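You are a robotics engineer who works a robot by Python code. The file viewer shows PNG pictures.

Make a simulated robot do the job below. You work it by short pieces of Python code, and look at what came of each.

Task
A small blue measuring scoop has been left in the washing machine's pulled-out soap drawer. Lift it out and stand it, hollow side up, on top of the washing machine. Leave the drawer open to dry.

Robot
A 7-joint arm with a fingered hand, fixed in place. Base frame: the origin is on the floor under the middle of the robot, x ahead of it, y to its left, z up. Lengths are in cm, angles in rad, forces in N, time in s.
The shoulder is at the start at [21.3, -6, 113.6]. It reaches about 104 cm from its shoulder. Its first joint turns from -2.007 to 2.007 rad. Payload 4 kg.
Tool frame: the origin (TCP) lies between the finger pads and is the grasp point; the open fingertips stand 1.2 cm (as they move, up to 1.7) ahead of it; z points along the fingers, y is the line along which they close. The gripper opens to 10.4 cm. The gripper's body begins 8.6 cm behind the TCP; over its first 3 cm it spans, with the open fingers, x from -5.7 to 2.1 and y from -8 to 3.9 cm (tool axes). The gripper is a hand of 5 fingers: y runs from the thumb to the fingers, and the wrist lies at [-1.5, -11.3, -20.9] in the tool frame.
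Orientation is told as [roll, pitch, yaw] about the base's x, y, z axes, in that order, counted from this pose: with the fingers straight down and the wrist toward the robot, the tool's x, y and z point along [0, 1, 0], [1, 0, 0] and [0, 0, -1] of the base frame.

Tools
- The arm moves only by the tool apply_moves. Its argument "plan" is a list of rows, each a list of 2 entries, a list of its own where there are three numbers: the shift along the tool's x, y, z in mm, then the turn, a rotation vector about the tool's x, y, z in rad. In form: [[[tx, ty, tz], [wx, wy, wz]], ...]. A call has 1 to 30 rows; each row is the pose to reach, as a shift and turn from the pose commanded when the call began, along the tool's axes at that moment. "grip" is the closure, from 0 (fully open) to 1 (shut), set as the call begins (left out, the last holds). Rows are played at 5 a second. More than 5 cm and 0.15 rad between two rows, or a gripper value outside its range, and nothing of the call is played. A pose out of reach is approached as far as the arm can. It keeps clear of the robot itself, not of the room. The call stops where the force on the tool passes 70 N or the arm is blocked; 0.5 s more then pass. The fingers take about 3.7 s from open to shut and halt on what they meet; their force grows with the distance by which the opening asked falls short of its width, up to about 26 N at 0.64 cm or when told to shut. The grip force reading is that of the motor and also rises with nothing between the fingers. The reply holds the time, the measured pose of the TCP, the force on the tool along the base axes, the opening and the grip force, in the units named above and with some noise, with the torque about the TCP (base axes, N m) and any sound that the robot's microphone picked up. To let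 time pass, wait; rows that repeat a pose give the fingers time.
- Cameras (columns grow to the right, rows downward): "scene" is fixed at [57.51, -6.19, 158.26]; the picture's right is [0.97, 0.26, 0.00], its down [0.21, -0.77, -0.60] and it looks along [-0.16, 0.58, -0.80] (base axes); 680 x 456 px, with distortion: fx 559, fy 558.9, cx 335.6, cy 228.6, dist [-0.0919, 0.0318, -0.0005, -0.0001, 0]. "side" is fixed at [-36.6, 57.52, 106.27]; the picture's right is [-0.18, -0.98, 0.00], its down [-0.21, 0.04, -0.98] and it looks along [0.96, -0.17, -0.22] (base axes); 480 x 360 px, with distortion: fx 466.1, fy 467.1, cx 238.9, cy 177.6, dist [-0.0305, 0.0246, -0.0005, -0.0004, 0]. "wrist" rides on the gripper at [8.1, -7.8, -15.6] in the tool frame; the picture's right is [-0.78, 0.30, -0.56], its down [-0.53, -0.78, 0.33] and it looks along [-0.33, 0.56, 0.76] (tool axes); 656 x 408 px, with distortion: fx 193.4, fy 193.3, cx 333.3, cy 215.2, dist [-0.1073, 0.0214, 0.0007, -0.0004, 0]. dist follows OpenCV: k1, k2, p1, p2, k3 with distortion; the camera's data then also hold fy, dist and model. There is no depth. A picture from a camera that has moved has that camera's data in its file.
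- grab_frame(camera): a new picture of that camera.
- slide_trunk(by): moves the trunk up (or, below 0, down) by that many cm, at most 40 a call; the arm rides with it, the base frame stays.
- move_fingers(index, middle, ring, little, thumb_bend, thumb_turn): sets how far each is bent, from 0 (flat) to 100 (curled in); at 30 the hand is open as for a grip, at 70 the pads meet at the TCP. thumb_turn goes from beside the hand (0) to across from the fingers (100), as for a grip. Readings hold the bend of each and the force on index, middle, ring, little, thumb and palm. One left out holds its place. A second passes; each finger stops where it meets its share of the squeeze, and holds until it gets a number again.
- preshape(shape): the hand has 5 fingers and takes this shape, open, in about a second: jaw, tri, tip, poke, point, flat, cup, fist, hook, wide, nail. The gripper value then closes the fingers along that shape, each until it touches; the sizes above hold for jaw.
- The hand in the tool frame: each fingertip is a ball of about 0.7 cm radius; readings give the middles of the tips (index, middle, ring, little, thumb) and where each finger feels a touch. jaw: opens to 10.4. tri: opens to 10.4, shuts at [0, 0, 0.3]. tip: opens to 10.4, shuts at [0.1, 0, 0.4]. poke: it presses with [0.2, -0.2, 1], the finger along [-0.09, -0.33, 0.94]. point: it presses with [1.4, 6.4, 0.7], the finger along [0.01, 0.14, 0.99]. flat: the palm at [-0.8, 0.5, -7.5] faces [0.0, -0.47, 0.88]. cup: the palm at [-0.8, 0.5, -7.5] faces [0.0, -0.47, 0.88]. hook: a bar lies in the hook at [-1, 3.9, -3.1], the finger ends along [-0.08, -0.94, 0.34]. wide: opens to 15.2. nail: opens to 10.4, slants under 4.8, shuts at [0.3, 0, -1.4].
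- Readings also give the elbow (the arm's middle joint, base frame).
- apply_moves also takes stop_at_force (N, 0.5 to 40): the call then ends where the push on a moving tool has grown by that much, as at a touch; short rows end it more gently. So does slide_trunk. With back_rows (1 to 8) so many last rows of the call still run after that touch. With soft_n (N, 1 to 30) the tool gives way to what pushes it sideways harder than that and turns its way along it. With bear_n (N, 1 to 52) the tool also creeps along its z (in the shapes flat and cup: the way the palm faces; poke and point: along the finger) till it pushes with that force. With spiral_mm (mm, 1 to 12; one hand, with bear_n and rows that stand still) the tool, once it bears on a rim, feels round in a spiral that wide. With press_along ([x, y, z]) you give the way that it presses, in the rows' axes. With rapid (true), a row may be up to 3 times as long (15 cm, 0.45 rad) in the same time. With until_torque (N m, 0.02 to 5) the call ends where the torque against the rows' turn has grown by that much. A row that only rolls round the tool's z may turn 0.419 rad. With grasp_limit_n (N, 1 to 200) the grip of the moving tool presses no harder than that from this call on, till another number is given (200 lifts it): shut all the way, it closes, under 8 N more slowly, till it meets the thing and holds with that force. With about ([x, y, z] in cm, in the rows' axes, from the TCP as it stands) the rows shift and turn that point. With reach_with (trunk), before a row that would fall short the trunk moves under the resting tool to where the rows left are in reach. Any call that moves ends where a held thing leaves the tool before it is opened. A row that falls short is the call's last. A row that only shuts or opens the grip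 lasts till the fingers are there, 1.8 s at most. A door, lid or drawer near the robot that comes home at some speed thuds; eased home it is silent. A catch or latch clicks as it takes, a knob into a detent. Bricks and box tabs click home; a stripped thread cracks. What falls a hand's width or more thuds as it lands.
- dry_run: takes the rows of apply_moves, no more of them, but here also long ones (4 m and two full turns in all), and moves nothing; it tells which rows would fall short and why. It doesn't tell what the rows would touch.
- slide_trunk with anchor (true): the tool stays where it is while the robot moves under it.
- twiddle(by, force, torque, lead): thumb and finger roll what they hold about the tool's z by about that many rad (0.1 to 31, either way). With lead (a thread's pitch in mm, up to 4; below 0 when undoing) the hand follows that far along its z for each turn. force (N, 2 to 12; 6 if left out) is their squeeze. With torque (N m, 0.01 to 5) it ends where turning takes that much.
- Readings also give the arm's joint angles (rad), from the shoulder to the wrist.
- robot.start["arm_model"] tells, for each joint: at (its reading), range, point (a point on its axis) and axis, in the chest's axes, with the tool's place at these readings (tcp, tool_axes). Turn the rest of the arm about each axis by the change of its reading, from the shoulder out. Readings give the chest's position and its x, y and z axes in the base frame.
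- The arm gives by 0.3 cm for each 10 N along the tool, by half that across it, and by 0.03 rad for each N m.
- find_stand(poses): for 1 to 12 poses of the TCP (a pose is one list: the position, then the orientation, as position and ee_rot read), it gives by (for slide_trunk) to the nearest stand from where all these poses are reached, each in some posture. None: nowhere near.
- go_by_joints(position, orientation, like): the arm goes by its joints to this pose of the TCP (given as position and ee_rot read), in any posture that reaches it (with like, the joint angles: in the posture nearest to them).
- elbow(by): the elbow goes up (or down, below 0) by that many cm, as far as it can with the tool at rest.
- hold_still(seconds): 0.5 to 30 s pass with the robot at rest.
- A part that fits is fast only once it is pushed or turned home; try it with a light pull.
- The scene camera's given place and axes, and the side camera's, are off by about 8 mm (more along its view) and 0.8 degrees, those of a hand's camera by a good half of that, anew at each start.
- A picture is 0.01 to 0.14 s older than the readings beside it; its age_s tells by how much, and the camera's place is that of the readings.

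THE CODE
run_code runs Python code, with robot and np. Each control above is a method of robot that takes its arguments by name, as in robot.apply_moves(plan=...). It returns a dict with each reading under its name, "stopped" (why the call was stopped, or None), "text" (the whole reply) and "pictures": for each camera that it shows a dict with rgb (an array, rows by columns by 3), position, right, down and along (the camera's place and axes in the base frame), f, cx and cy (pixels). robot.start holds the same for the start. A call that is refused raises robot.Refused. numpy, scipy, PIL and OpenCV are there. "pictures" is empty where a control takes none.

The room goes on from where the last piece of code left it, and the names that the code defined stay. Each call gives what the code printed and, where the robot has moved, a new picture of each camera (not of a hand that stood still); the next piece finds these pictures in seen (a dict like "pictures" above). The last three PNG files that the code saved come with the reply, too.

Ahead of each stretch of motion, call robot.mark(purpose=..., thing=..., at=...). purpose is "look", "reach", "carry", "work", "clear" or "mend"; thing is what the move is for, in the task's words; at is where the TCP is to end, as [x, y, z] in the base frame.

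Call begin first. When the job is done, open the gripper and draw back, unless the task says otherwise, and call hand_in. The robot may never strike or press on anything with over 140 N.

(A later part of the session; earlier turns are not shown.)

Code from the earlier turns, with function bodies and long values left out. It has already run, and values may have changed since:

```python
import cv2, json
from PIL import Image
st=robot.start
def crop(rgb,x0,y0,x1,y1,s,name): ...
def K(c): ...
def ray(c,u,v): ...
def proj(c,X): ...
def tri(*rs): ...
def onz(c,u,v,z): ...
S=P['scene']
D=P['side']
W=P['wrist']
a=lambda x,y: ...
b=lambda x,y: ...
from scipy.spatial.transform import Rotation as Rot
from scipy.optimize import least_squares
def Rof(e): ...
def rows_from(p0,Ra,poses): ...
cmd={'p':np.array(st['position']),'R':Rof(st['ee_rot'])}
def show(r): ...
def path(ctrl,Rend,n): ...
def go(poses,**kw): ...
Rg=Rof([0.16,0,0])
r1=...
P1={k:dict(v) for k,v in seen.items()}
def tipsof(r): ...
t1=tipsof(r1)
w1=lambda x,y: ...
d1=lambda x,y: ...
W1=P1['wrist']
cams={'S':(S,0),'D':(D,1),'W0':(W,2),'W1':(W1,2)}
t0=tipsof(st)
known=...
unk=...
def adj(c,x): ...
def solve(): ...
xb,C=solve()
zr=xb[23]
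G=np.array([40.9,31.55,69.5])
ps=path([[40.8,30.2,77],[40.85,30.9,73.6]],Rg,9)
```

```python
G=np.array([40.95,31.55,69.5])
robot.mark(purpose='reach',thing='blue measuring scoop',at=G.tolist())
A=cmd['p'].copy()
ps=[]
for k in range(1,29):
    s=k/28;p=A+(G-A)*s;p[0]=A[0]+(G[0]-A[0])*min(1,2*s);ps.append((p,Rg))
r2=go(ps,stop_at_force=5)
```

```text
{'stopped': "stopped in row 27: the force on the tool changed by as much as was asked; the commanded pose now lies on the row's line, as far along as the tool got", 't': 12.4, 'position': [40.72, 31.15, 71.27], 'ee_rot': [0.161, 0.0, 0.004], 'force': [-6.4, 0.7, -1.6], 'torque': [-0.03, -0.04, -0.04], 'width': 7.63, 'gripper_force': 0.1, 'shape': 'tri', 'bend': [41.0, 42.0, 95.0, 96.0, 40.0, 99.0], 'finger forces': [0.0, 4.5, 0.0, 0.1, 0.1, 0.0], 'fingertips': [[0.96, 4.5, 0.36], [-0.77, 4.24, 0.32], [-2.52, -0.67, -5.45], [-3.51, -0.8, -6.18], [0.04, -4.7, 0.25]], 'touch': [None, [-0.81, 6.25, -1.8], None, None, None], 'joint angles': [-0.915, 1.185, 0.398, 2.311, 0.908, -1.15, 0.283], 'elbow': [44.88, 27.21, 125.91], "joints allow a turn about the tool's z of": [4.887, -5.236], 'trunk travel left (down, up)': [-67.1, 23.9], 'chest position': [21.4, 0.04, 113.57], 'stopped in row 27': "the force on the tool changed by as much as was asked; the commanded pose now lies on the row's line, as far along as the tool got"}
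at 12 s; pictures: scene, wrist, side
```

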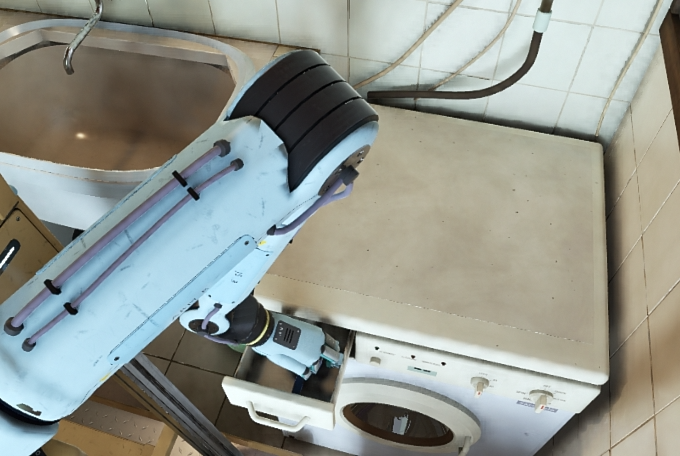

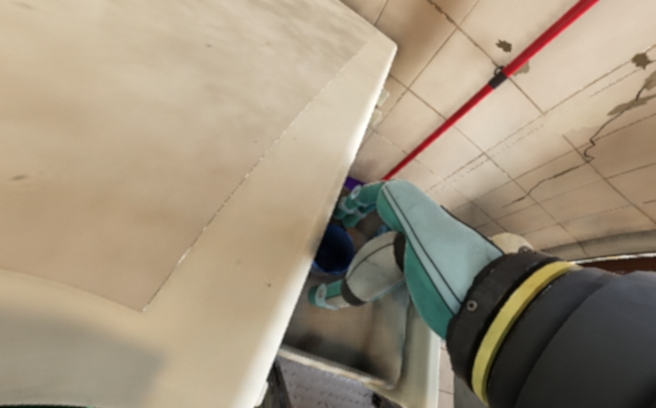

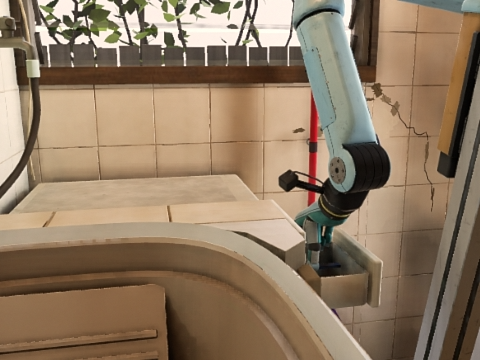

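```python
P2={k:dict(v) for k,v in seen.items()}
W2=adj(P2['wrist'],xb[12:18])
def overlay(c,rgb,box,s,pts,name,gamma=0.7):
    x0,y0,x1,y1=box
    im=(255*(np.asarray(rgb)/255.)**gamma).astype(np.uint8)
    im=np.array(Image.fromarray(im).crop(box).resize(((x1-x0)*s,(y1-y0)*s),Image.BICUBIC))
    for u,v in proj(c,pts):cv2.circle(im,(int((u+.5-x0)*s),int((v+.5-y0)*s)),3,(255,0,0),-1)
    Image.fromarray(im).save(name)
def circ(c,r,n=24):
    t=np.linspace(0,2*np.pi,n,endpoint=False);return np.array(c)+np.stack([r*np.cos(t),r*np.sin(t),0*t],1)
pts=np.r_[circ([40.95,31.6,70.85],2.65),tipsof(r2)]
print(tipsof(r2))
overlay(W2,P2['wrist']['rgb'],(285,170,425,330),7,pts,'a.png')
overlay(C['S'],P2['scene']['rgb'],(215,290,375,440),6,pts,'b.png')
overlay(C['D'],P2['side']['rgb'],(260,150,400,320),6,pts,'c.png')
```

```text
[[45.21594283 32.17328661 71.06854885]
 [44.96280105 30.45822138 70.83070329]
 [40.06344962 27.78627269 76.24554823]
 [39.93782753 26.69154174 76.80740518]
 [36.01971936 31.21075845 71.02964535]]
at 12 s; pictures: a.png, b.png, c.png
```

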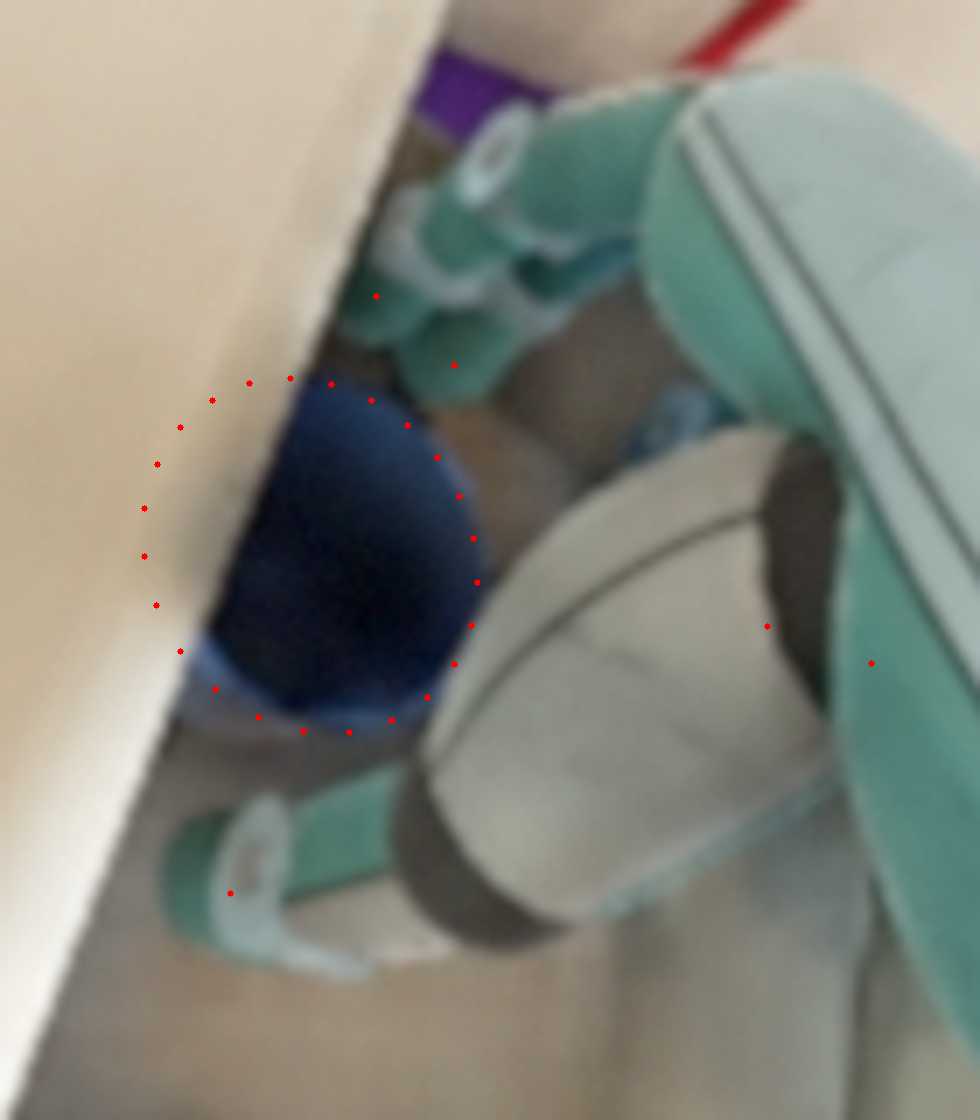

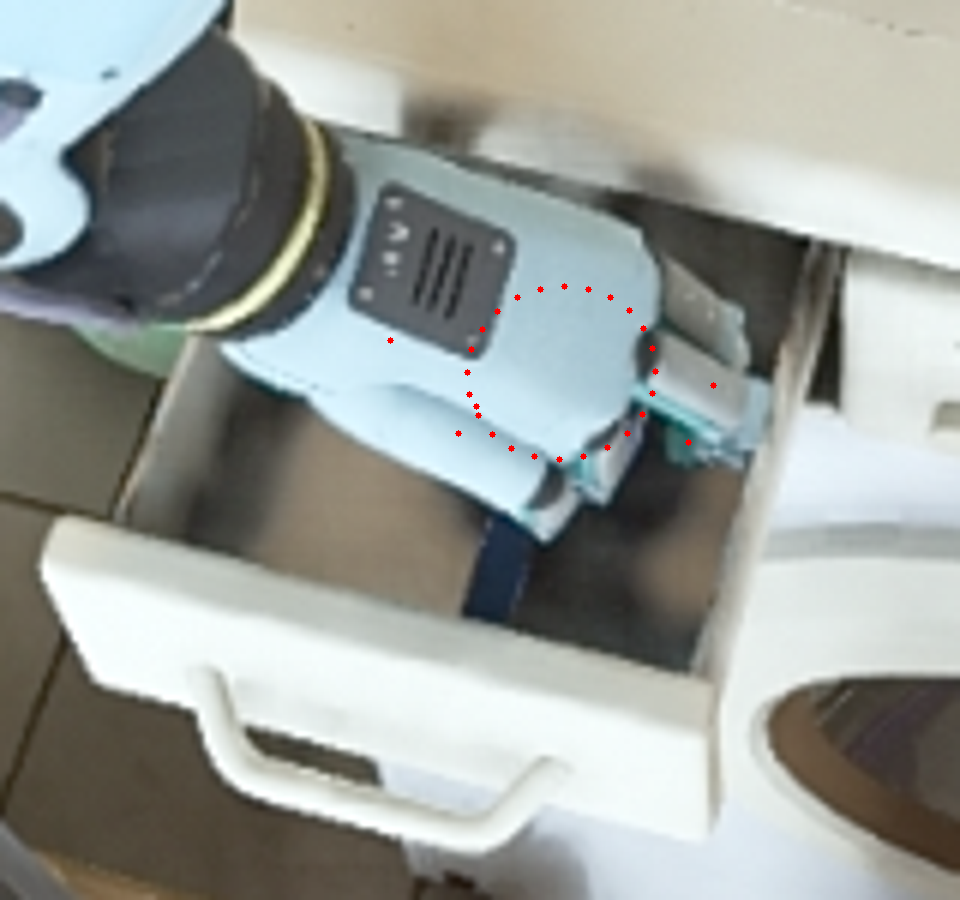

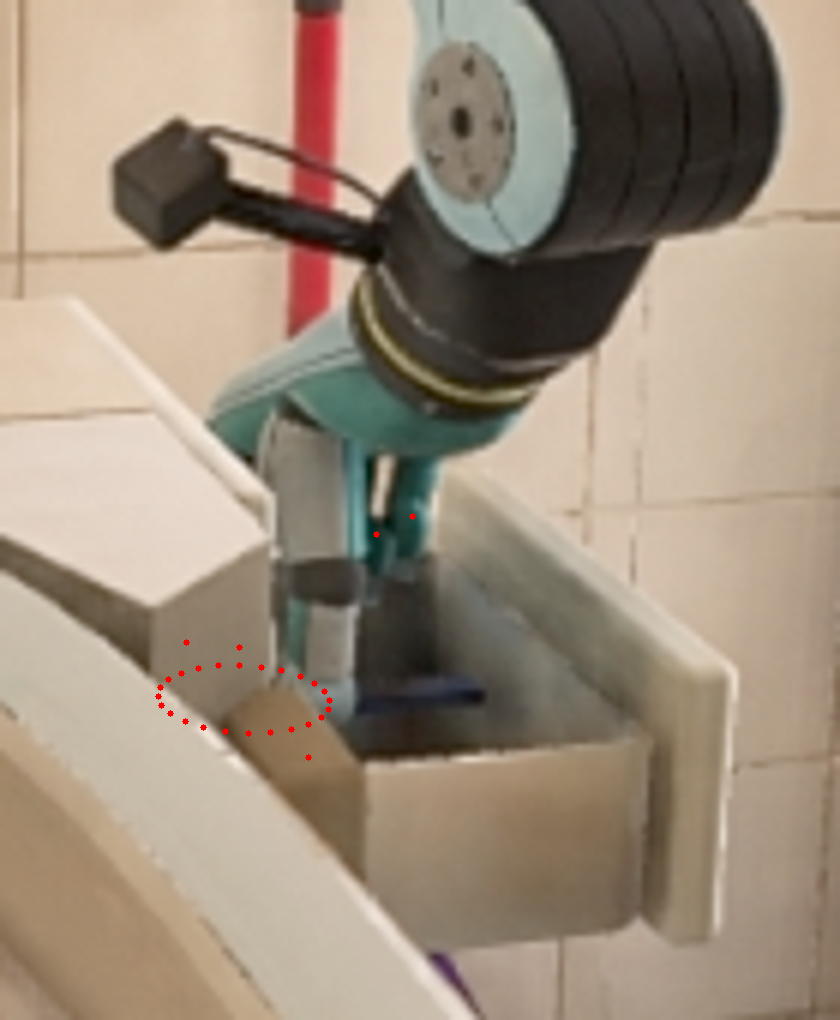

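```python
G=np.array([40.5,31.5,69.5])
robot.mark(purpose='reach',thing='blue measuring scoop',at=G.tolist())
cmd['p']=np.array([40.95,31.21,71.27]);cmd['R']=Rg
ps=[(np.array(p),Rg) for p in [[40.75,31.22,71.25],[40.6,31.24,71.15],[40.52,31.28,70.9],[40.5,31.34,70.55],[40.5,31.4,70.15],[40.5,31.46,69.8],G]]
r3=go(ps,grip=0.38,stop_at_force=8,grasp_limit_n=8)
```

```text
{'stopped': None, 't': 14.2, 'position': [40.46, 31.54, 69.65], 'ee_rot': [0.161, -0.006, 0.004], 'force': [-1.5, 0.4, 1.6], 'torque': [-0.03, -0.18, -0.02], 'width': 6.56, 'gripper_force': 0.0, 'shape': 'tri', 'bend': [45.0, 46.0, 95.0, 96.0, 44.0, 99.0], 'finger forces': [0.1, 2.4, 0.0, 0.1, 0.0, 0.0], 'fingertips': [[0.84, 3.89, 0.36], [-0.92, 3.88, 0.4], [-2.52, -0.67, -5.45], [-3.67, -0.82, -6.2], [0.05, -3.93, 0.33]], 'touch': [None, [-0.86, 6.6, -3.56], None, None, None], 'joint angles': [-0.929, 1.229, 0.391, 2.278, 0.899, -1.162, 0.291], 'elbow': [44.99, 27.97, 124.71], "joints allow a turn about the tool's z of": [4.887, -5.061], 'trunk travel left (down, up)': [-67.1, 23.9], 'chest position': [21.4, 0.04, 113.57]}
at 14 s; pictures: scene, wrist, side
```

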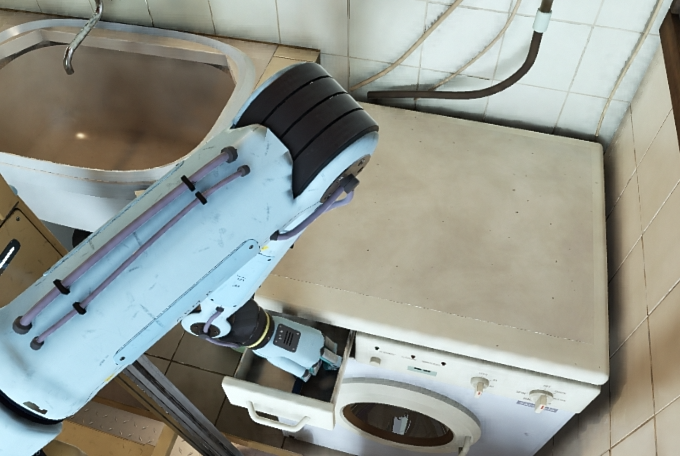

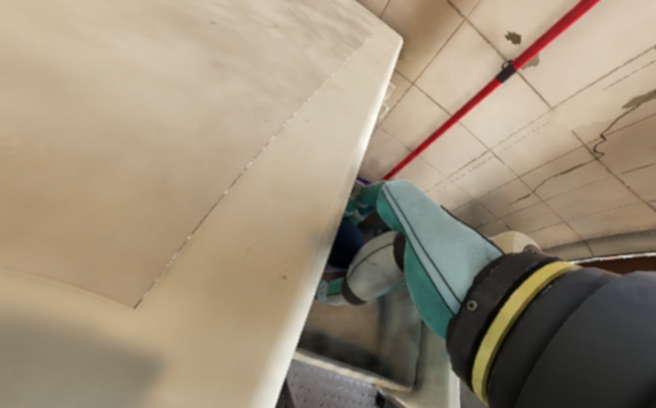

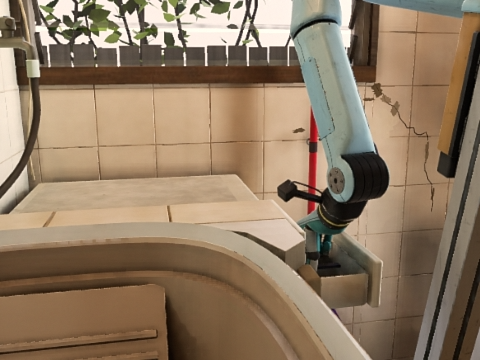

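```python
G=np.array([40.25,31.5,69.55])
robot.mark(purpose='reach',thing='blue measuring scoop',at=G.tolist())
r4=go([(np.array([40.35,31.5,69.55]),Rg)]+[(G,Rg)]*6,grip=1.0,grasp_limit_n=8)
P4={k:dict(v) for k,v in r4['pictures'].items()}
pts=np.r_[circ([40.3,31.55,70.85],2.65),tipsof(r4)]
overlay(adj(P4['wrist'],xb[12:18]),P4['wrist']['rgb'],(285,170,425,330),7,pts,'a.png')
overlay(C['S'],P4['scene']['rgb'],(215,290,375,440),6,pts,'b.png')
overlay(C['D'],P4['side']['rgb'],(260,150,400,320),6,pts,'c.png')
```

```text
{'stopped': None, 't': 16.2, 'position': [40.3, 31.62, 69.59], 'ee_rot': [0.16, -0.002, 0.003], 'force': [-1.0, -0.2, 0.3], 'mean force': [-0.11, 0.04, 0.12], 'torque': [-0.02, 0.0, -0.03], 'width': 4.11, 'gripper_force': 8.0, 'shape': 'tri', 'bend': [55.0, 55.0, 100.0, 100.0, 53.0, 100.0], 'finger forces': [3.7, 4.0, 0.0, 0.1, 7.7, 0.1], 'fingertips': [[0.85, 2.67, 0.4], [-0.82, 2.59, 0.43], [-2.4, -0.85, -6.21], [-3.62, -0.75, -6.84], [-0.01, -3.09, 0.22]], 'touch': [[0.74, 2.23, 0.21], [-0.68, 2.13, 0.41], None, None, [0.24, -2.62, 0.31]], 'joint angles': [-0.93, 1.229, 0.393, 2.279, 0.899, -1.162, 0.295], 'elbow': [44.7, 27.86, 124.18], "joints allow a turn about the tool's z of": [4.887, -4.887], 'trunk travel left (down, up)': [-67.1, 23.9], 'chest position': [21.41, 0.04, 113.57]}
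Traceback (most recent call last):
  File "code11", line 7, in <module>
    overlay(adj(P4['wrist'],xb[12:18]),P4['wrist']['rgb'],(285,170,425,330),7,pts,'a.png')
                ~~^^^^^^^^^
KeyError: 'wrist'
at 16 s; pictures: scene, wrist, side
```

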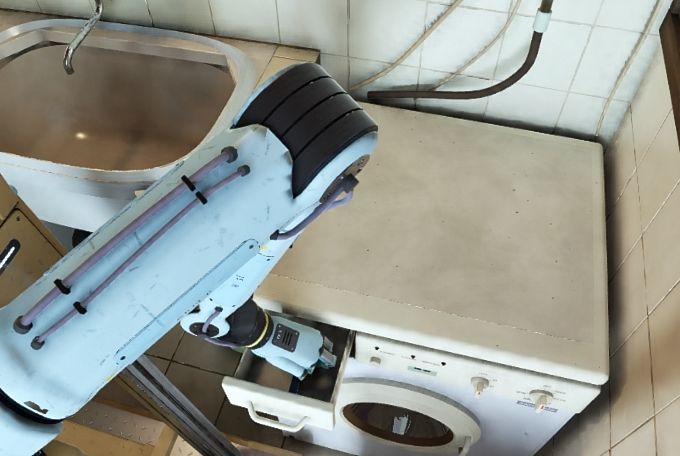

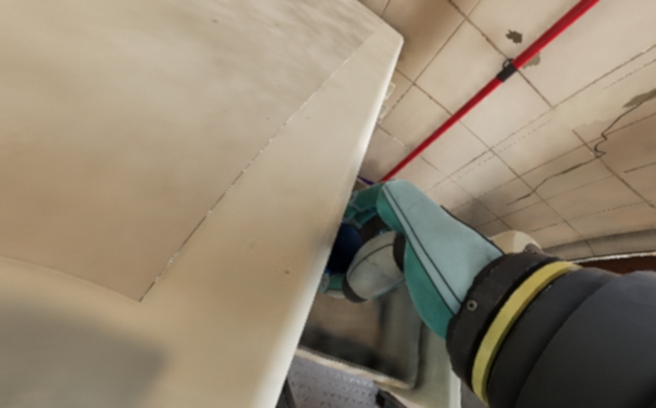

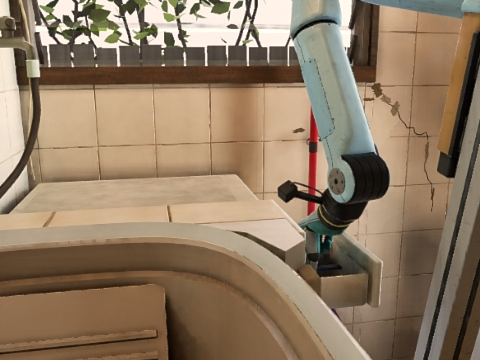

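```python
P4={k:dict(v) for k,v in seen.items()}
pts=np.r_[circ([40.1,31.65,70.85],2.65),tipsof(r4)]
overlay(adj(P4['wrist'],xb[12:18]),P4['wrist']['rgb'],(285,170,425,330),7,pts,'a.png')
overlay(C['S'],P4['scene']['rgb'],(215,290,375,440),6,pts,'b.png')
overlay(C['D'],P4['side']['rgb'],(280,215,400,320),8,pts,'c.png')
def onx(c,u,v,x):
    o,d=ray(c,u,v);return (o+d*(x-o[0])/d[0]).round(2)
print('handle end before',onx(C['D'],*b(478,395),41.0))
```

```text
handle end before [41.   23.83 70.59]
at 16 s; pictures: a.png, b.png, c.png
```

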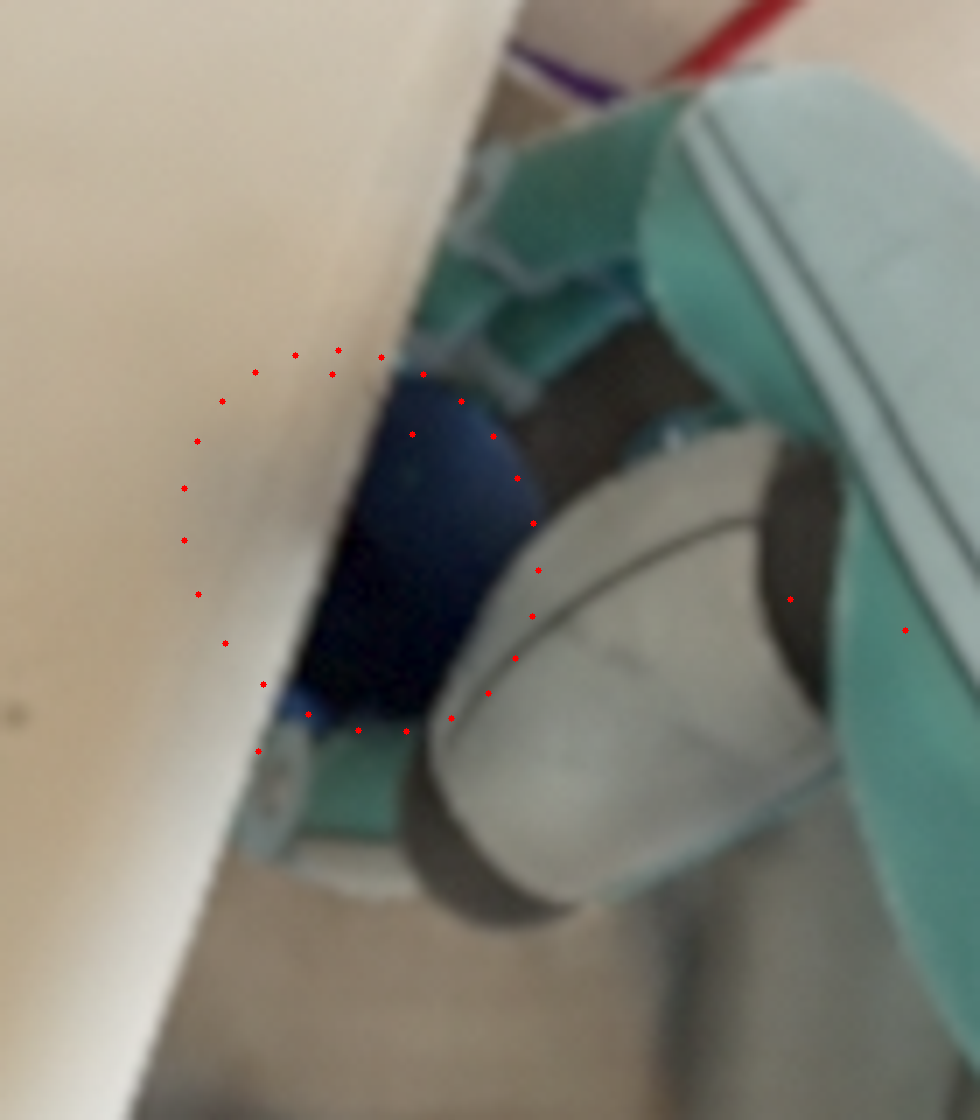

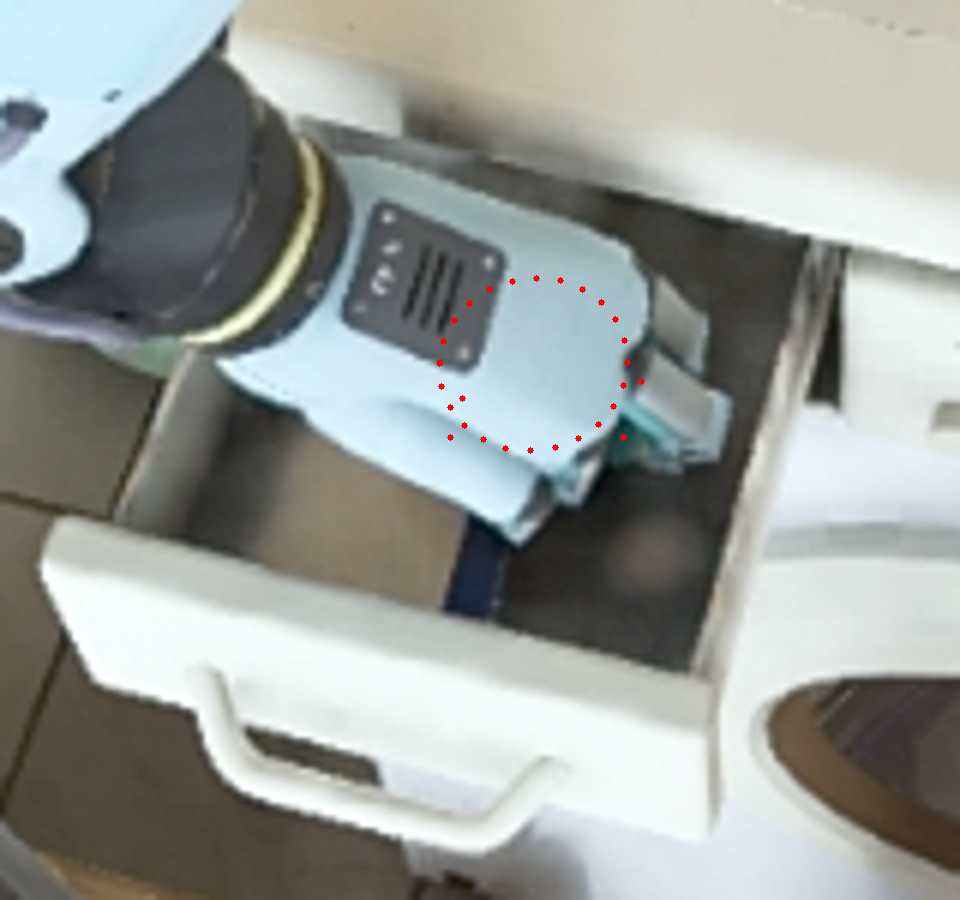

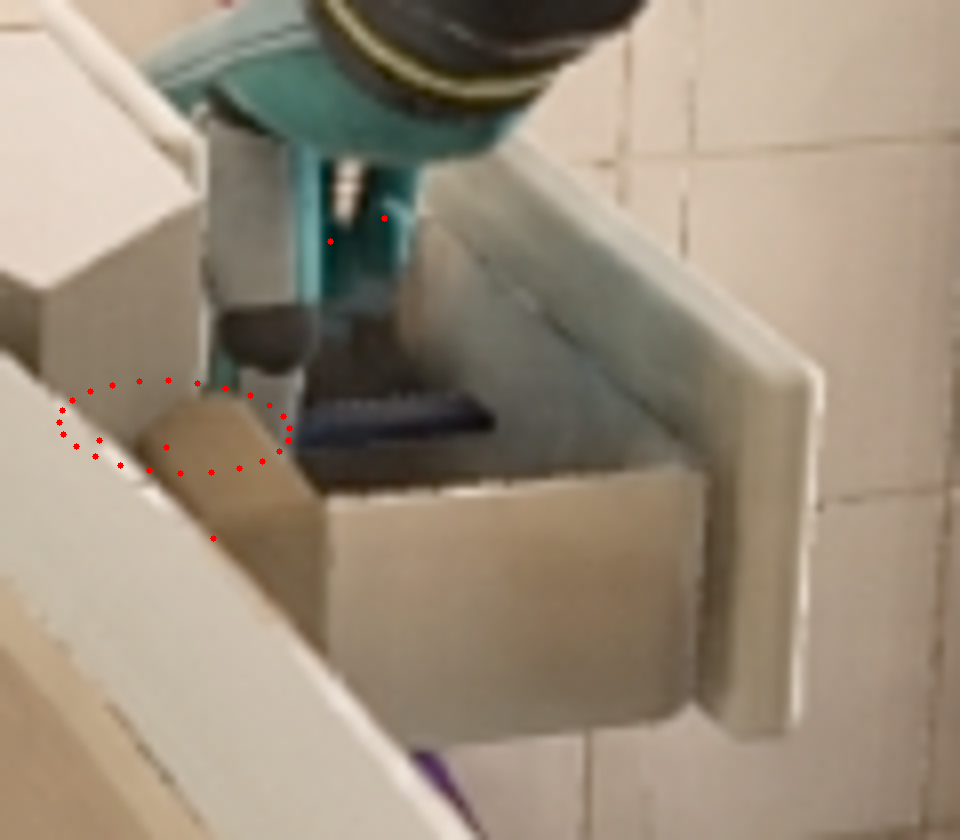

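```python
dz=np.arange(0.5,9.01,0.5)
dy=np.interp(dz,[0,2.5,5,6.5,9],[0,-0.3,-0.75,-1.1,-1.3])
dx=np.interp(dz,[0,4,9],[0,0,0.4])
up=[(G+np.array([x,y,z]),Rg) for x,y,z in zip(dx,dy,dz)]
sv=cmd['p'].copy();cmd['p']=up[-1][0]
H=[51,50,84.6]
car=path([[41.2,29.6,87],[42.5,30,88],[50,48,88.5],H],Rg,16)
cmd['p']=sv
print(np.array([p for p,_ in car]).round(1))
d=robot.dry_run(plan=rows_from(cmd['p'],cmd['R'],up[1::2]+car));print(d['text'])
if 'every row is in reach' in d['text']:
    robot.mark(purpose='carry',thing='blue measuring scoop',at=[51,50,82.3])
    r5=go(up,stop_at_force=4)
    if not r5['stopped'] and r5['width']>3.6:
        r6=go(car)
```

```text
[[40.7 30.2 78.9]
 [40.7 30.1 79.8]
 [40.9 30.1 81.2]
 [41.2 30.2 83. ]
 [41.9 31.  84.9]
 [43.  32.8 86.2]
 [44.1 35.  86.9]
 [45.3 37.4 87.3]
 [46.4 39.8 87.3]
 [47.5 42.2 87.2]
 [48.5 44.4 87. ]
 [49.4 46.4 86.6]
 [50.1 48.  86.1]
 [50.6 49.2 85.5]
 [50.9 49.8 84.9]
 [51.  50.  84.6]]
every row is in reach
fingertips at the last pose, as now bent (base frame): [[53.6, 51.0, 84.4], [53.6, 49.2, 84.1], [50.2, 46.7, 90.4], [50.2, 45.4, 90.8], [47.9, 50.1, 84.4]]
{'stopped': None, 't': 20.3, 'position': [40.68, 30.14, 78.42], 'ee_rot': [0.16, -0.002, 0.003], 'force': [-0.3, -0.3, -0.2], 'torque': [0.0, 0.0, -0.01], 'width': 4.06, 'gripper_force': 8.1, 'shape': 'tri', 'bend': [55.0, 55.0, 100.0, 100.0, 53.0, 100.0], 'finger forces': [3.7, 4.0, 0.0, 0.0, 7.6, 0.0], 'fingertips': [[0.85, 2.67, 0.4], [-0.82, 2.59, 0.43], [-2.44, -0.36, -6.62], [-3.67, -0.51, -7.06], [-0.01, -3.09, 0.22]], 'touch': [[0.85, 2.19, 0.31], [-0.72, 2.23, 0.33], None, None, [0.08, -2.58, 0.33]], 'joint angles': [-0.885, 0.988, 0.449, 2.436, 0.991, -1.101, 0.236], 'elbow': [43.87, 23.85, 133.69], "joints allow a turn about the tool's z of": [4.887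, -4.887], 'trunk travel left (down, up)': [-67.1, 23.9], 'chest position': [21.41, 0.04, 113.57]}
{'stopped': 'stopped in row 16: the held thing left the tool; the commanded pose is now the measured one', 't': 23.9, 'position': [50.9, 50.1, 84.58], 'ee_rot': [0.159, -0.002, 0.004], 'force': [-0.7, -0.6, 0.0], 'torque': [0.0, -0.01, -0.01], 'width': 1.47, 'gripper_force': 0.0, 'shape': 'tri', 'bend': [65.0, 66.0, 95.0, 96.0, 64.0, 100.0], 'finger forces': [0.0, 0.0, 0.1, 0.0, 0.0, 0.1], 'fingertips': [[0.96, 1.2, 0.39], [-0.89, 1.36, 0.49], [-2.5, -0.7, -5.61], [-3.61, -0.76, -6.14], [0.05, -1.49, 0.39]], 'joint angles': [-0.894, 0.934, 0.445, 1.843, 1.44, -0.85, -0.485], 'elbow': [42.83, 23.4, 135.99], "joints allow a turn about the tool's z of": [4.887, -4.887], 'trunk travel left (down, up)': [-67.1, 23.9], 'chest position': [21.42, 0.06, 113.57], 'stopped in row 16': 'the held thing left the tool; the commanded pose is now the measured one'}
at 24 s; pictures: scene, wrist, side
```

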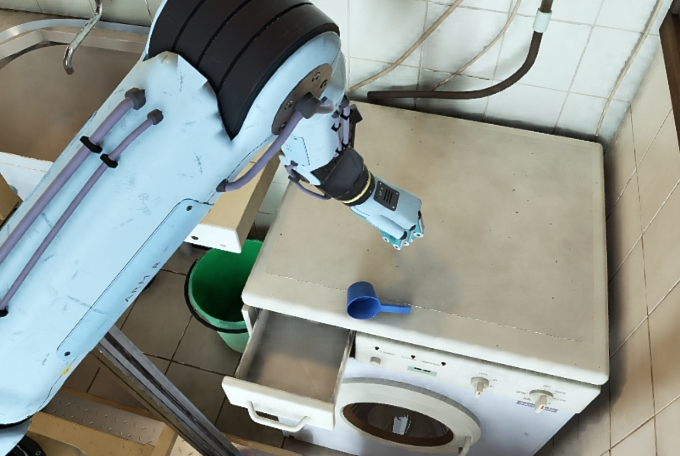

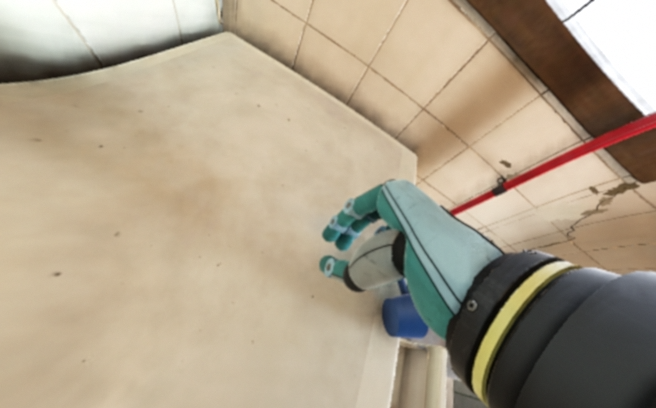

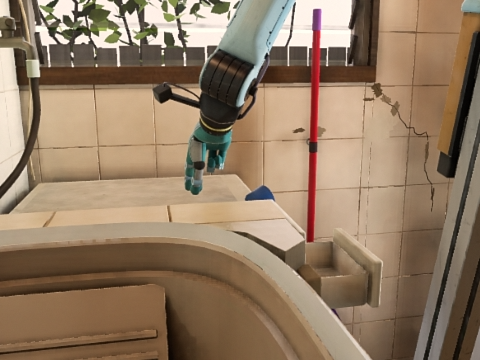

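```python
print(r6['text']);print(r5['pictures'].keys(),r6['pictures'].keys())
P6={k:dict(v) for k,v in seen.items()}
g=robot.grab_frame(camera='scene');print(g.keys())
S7=g['pictures']['scene']
crop(S7['rgb'],325,260,425,340,10,'a.png')
crop(P6['wrist']['rgb'],360,260,460,360,9,'b.png')
crop(P6['side']['rgb'],225,165,305,225,12,'c.png')
```

```text
t: 23.9
position: [50.9, 50.1, 84.58]
ee_rot: [0.159, -0.002, 0.004]
force: [-0.7, -0.6, 0.0]
torque: [0.0, -0.01, -0.01]
width: 1.47
gripper_force: 0.0
shape: tri
bend: [65.0, 66.0, 95.0, 96.0, 64.0, 100.0]
finger forces: [0.0, 0.0, 0.1, 0.0, 0.0, 0.1]
fingertips: [[0.96, 1.2, 0.39], [-0.89, 1.36, 0.49], [-2.5, -0.7, -5.61], [-3.61, -0.76, -6.14], [0.05, -1.49, 0.39]]
joint angles: [-0.894, 0.934, 0.445, 1.843, 1.44, -0.85, -0.485]
elbow: [42.83, 23.4, 135.99]
joints allow a turn about the tool's z of: [4.887, -4.887]
trunk travel left (down, up): [-67.1, 23.9]
chest position: [21.42, 0.06, 113.57]
chest axes: [[1.0, 0.0, -0.0008], [0.0, 1.0, -0.0008], [0.0008, 0.0008, 1.0]]
stopped in row 16: the held thing left the tool; the commanded pose is now the measured one
dict_keys([]) dict_keys([])
dict_keys(['stopped', 'text', 'taken', 'pictures'])
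at 24 s; pictures: a.png, b.png, c.png
```

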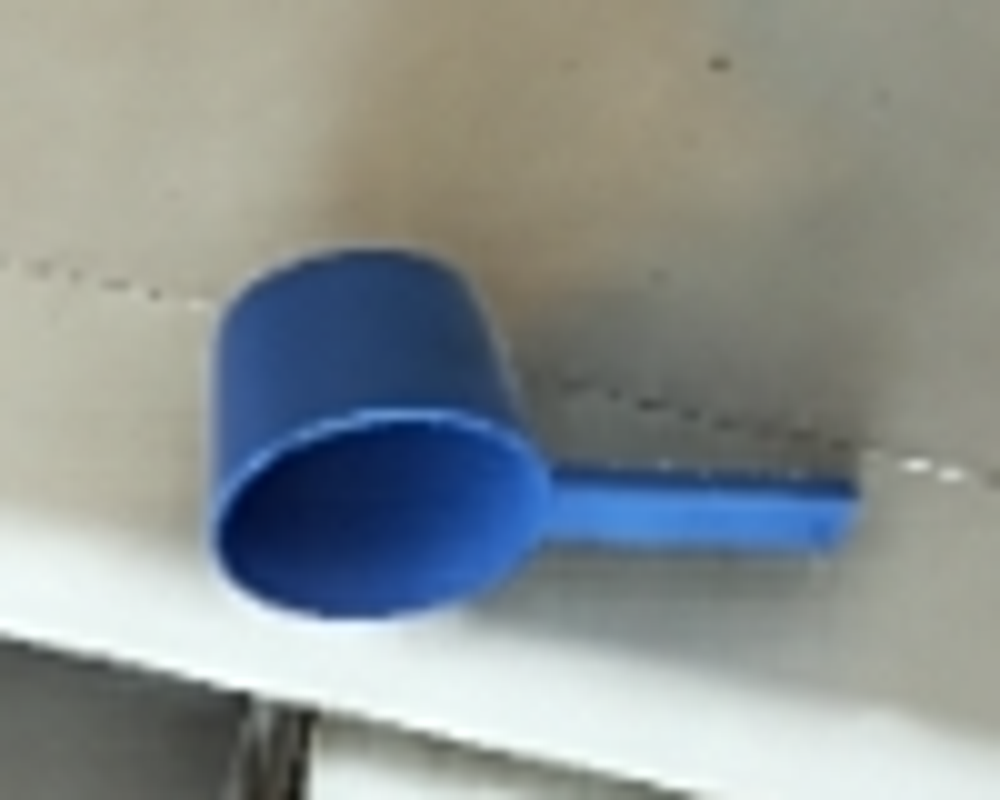

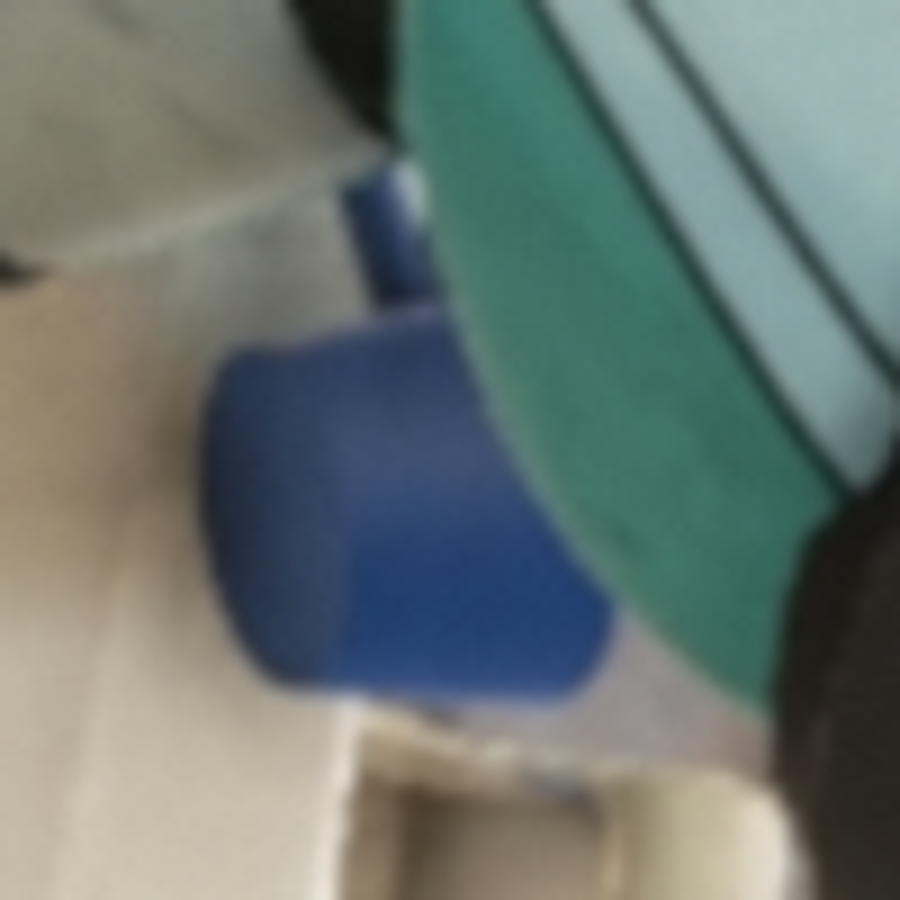

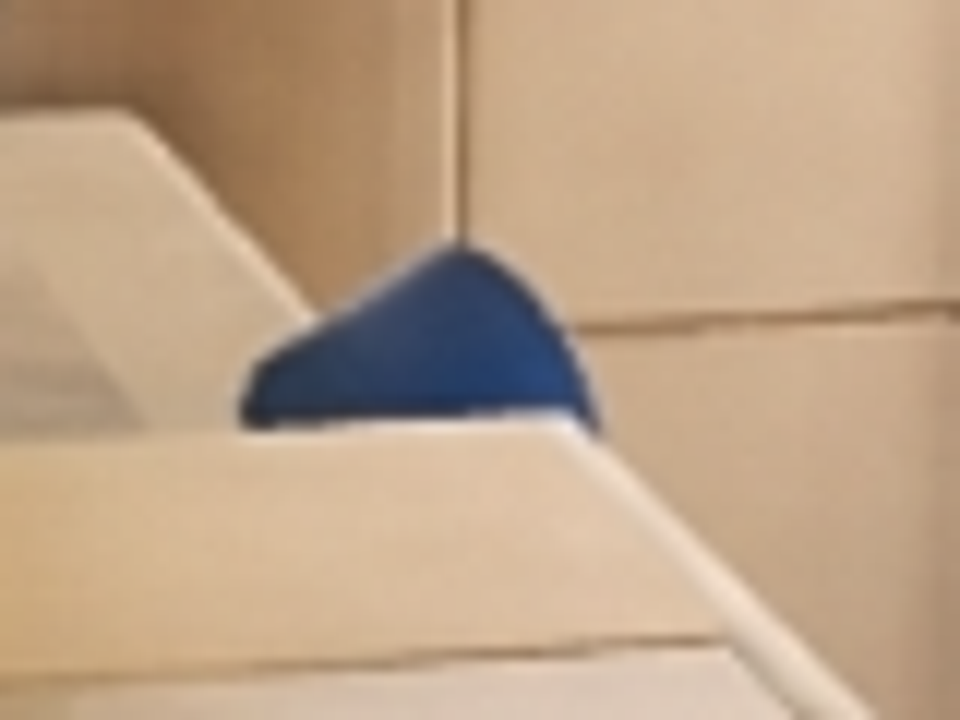

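```python
import time
print(g['text'],g['taken'])
F={c:robot.grab_frame(camera=c) for c in('scene','side','wrist')}
for c in F:print(F[c]['text'][:200])
F={c:F[c]['pictures'][c] for c in F}
def blue(rgb):
    x=np.asarray(rgb).astype(float);return (x[...,2]>x[...,0]*1.35+8)&(x[...,2]>x[...,1]*1.2+4)
for c,box in [('scene',(325,260,425,340)),('side',(225,165,305,225)),('wrist',(360,260,460,360))]:
    for Q in (P6,F):
        m=blue(Q[c]['rgb'])[box[1]:box[3],box[0]:box[2]];print(c,m.sum(),np.argwhere(m).mean(0) if m.sum() else None)
crop(F['scene']['rgb'],325,260,425,340,10,'a.png')
crop(F['wrist']['rgb'],300,170,480,400,4,'b.png')
crop(F['side']['rgb'],225,165,305,225,12,'c.png')
```

```text
taken 
taken
taken
taken
scene 1274 [42.63971743 43.64835165]
scene 1240 [45.36451613 42.7516129 ]
side 201 [29.039801   35.97512438]
side 184 [29.9076087  39.22826087]
wrist 1427 [56.7042747  43.27750526]
wrist 1396 [57.20200573 44.45773639]
at 24 s; pictures: a.png, b.png, c.png
```

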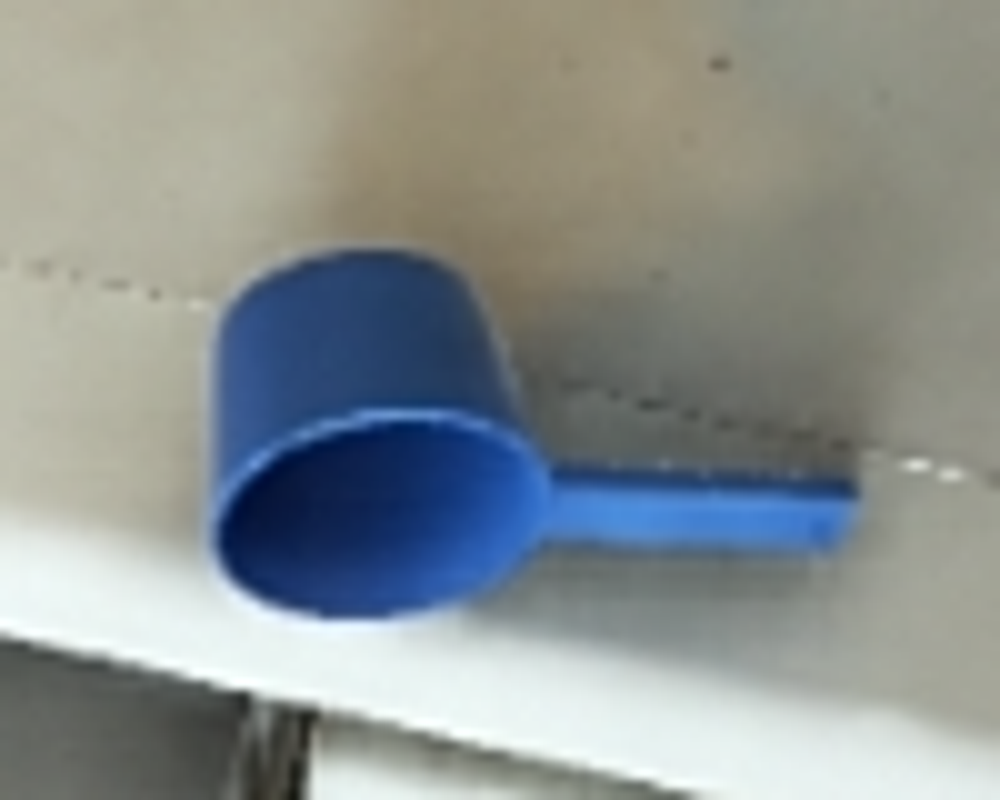

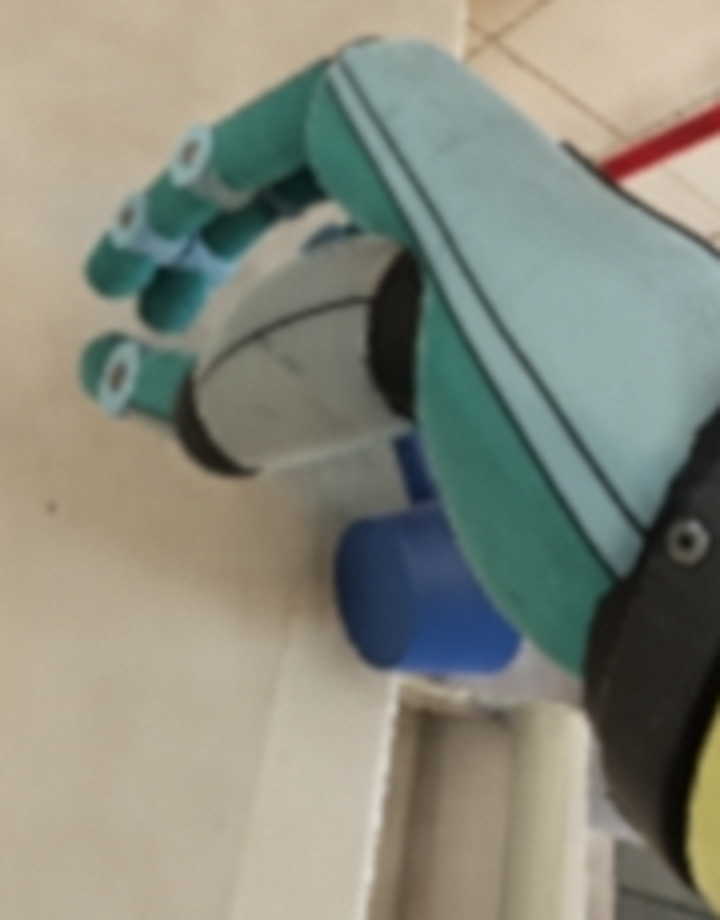

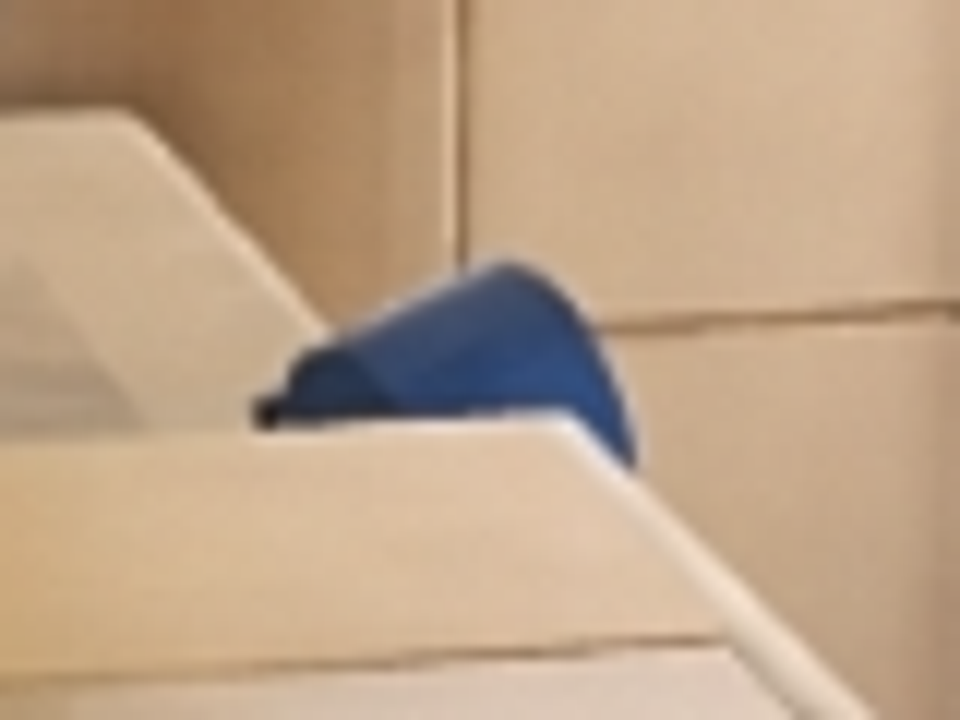

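```python
s7=lambda x,y:(325+x/10-.5,260+y/10-.5)
d7=lambda x,y:(225+x/12-.5,165+y/12-.5)
w7=lambda x,y:(300+x/4-.5,170+y/4-.5)
W7=adj(F['wrist'],xb[12:18])
rimobs=[(C['S'],[s7(*p) for p in [(212,540),(250,470),(330,418),(410,408),(490,425),(548,480),(530,545),(470,592),(360,622),(270,605)]]),(C['D'],[d7(*p) for p in [(510,260),(560,290),(605,350),(638,450)]]),(W7,[w7(*p) for p in [(520,640),(495,672)]])]
baseobs=[(C['S'],[s7(*p) for p in [(222,330),(270,275),(360,248),(430,255),(470,295)]]),(C['D'],[d7(*p) for p in [(285,385),(310,350),(345,355),(390,405)]]),(W7,[w7(*p) for p in [(360,520),(337,560),(340,620),(385,668),(415,630),(410,570)]])]
tt=np.linspace(0,2*np.pi,720)
def ring(c,Ro,r,z,t=tt): return c+np.stack([r*np.cos(t),r*np.sin(t),0*t+z],1)@Ro.T
def sdist(uv,p):
    i=np.argmin(np.linalg.norm(uv[:-1]-p,axis=1));e=uv[i+1]-uv[i];e/=np.linalg.norm(e);q=p-uv[i];return e[0]*q[1]-e[1]*q[0]
def res(x):
    c=x[:3];Ro=Rot.from_rotvec(x[3:6]).as_matrix();R,r,h,L,w=x[6:11];o=[]
    for obs,rr,z in((rimobs,R,0),(baseobs,r,-h)):
        for cam,ps in obs:
            uv=proj(cam,ring(c,Ro,rr,z));o+=[sdist(uv,np.array(p)) for p in ps]
    for X,p in [([L,w,0],s7(860,500)),([L,-w,0],s7(835,552)),([R,w,0],s7(555,482)),([R,-w,0],s7(540,542))]:
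        o+=list(proj(C['S'],c+Ro@X)[0]-p)
    return np.array(o)
ez=np.array([0.2,-0.97,0.15]);ez/=np.linalg.norm(ez);ex=np.array([1,.2,-.25]);ex-=ez*(ex@ez);ex/=np.linalg.norm(ex)
Ro=np.stack([ex,np.cross(ez,ex),ez],1)
f=least_squares(res,np.r_[48,35,82,Rot.from_matrix(Ro).as_rotvec(),2.65,2.2,4.3,7.8,.7],diff_step=1e-4)
xo=f.x;co=xo[:3];Ro=Rot.from_rotvec(xo[3:6]).as_matrix();Rr,rb,hh,LL,ww=xo[6:]
print(xo.round(2),f.fun.round(1));print(Ro.round(3))
for n,Z in(('rim',ring(co,Ro,Rr,0)),('base',ring(co,Ro,rb,-hh))):print(n,Z[Z[:,2].argmin()].round(2),Z[Z[:,2].argmax()].round(2))
print('handle tip',[(co+Ro@[LL,s*ww,z]).round(2) for s in(1,-1) for z in (0,-.5)])
def model(c,Ro):
    t=np.linspace(0,2*np.pi,24,endpoint=False)
    return np.r_[ring(c,Ro,Rr,0,t),ring(c,Ro,rb,-hh,t),[c+Ro@[l,s*ww,0] for l in np.linspace(Rr,LL,5) for s in(1,-1)]]
M=model(co,Ro)
overlay(C['S'],F['scene']['rgb'],(325,260,425,340),10,M,'a.png',1)
overlay(W7,F['wrist']['rgb'],(360,260,460,360),8,M,'b.png',1)
overlay(C['D'],F['side']['rgb'],(225,165,305,235),12,M,'c.png',1)
```

```text
[49.23 35.63 81.61  1.38  0.41  0.14  2.63  2.13  3.63  7.54  0.71] [ 0.4 -0.2  0.5  0.2 -0.2 -0.2 -0.2  0.   0.5  0.4 -0.7 -0.6 -0.8 -0.9
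  1.3  0.5  0.   0.  -0.   0.1 -0.8  0.1 -0.6 -0.6 -0.3 -0.2 -0.1 -0.7
  0.6  0.1 -0.  -0.1 -0.4  0.1 -0.1  0.3  0.9 -0.2  0.4]
[[ 0.923  0.139  0.359]
 [ 0.329  0.198 -0.923]
 [-0.2    0.97   0.137]]
rim [49.35 35.29 79.01] [49.1  35.97 84.22]
base [48.03 38.7  79.  ] [47.83 39.25 83.23]
handle tip [array([56.29, 38.25, 80.8 ]), array([56.11, 38.71, 80.73]), array([56.09, 37.97, 79.42]), array([55.91, 38.43, 79.35])]
at 24 s; pictures: a.png, b.png, c.png
```

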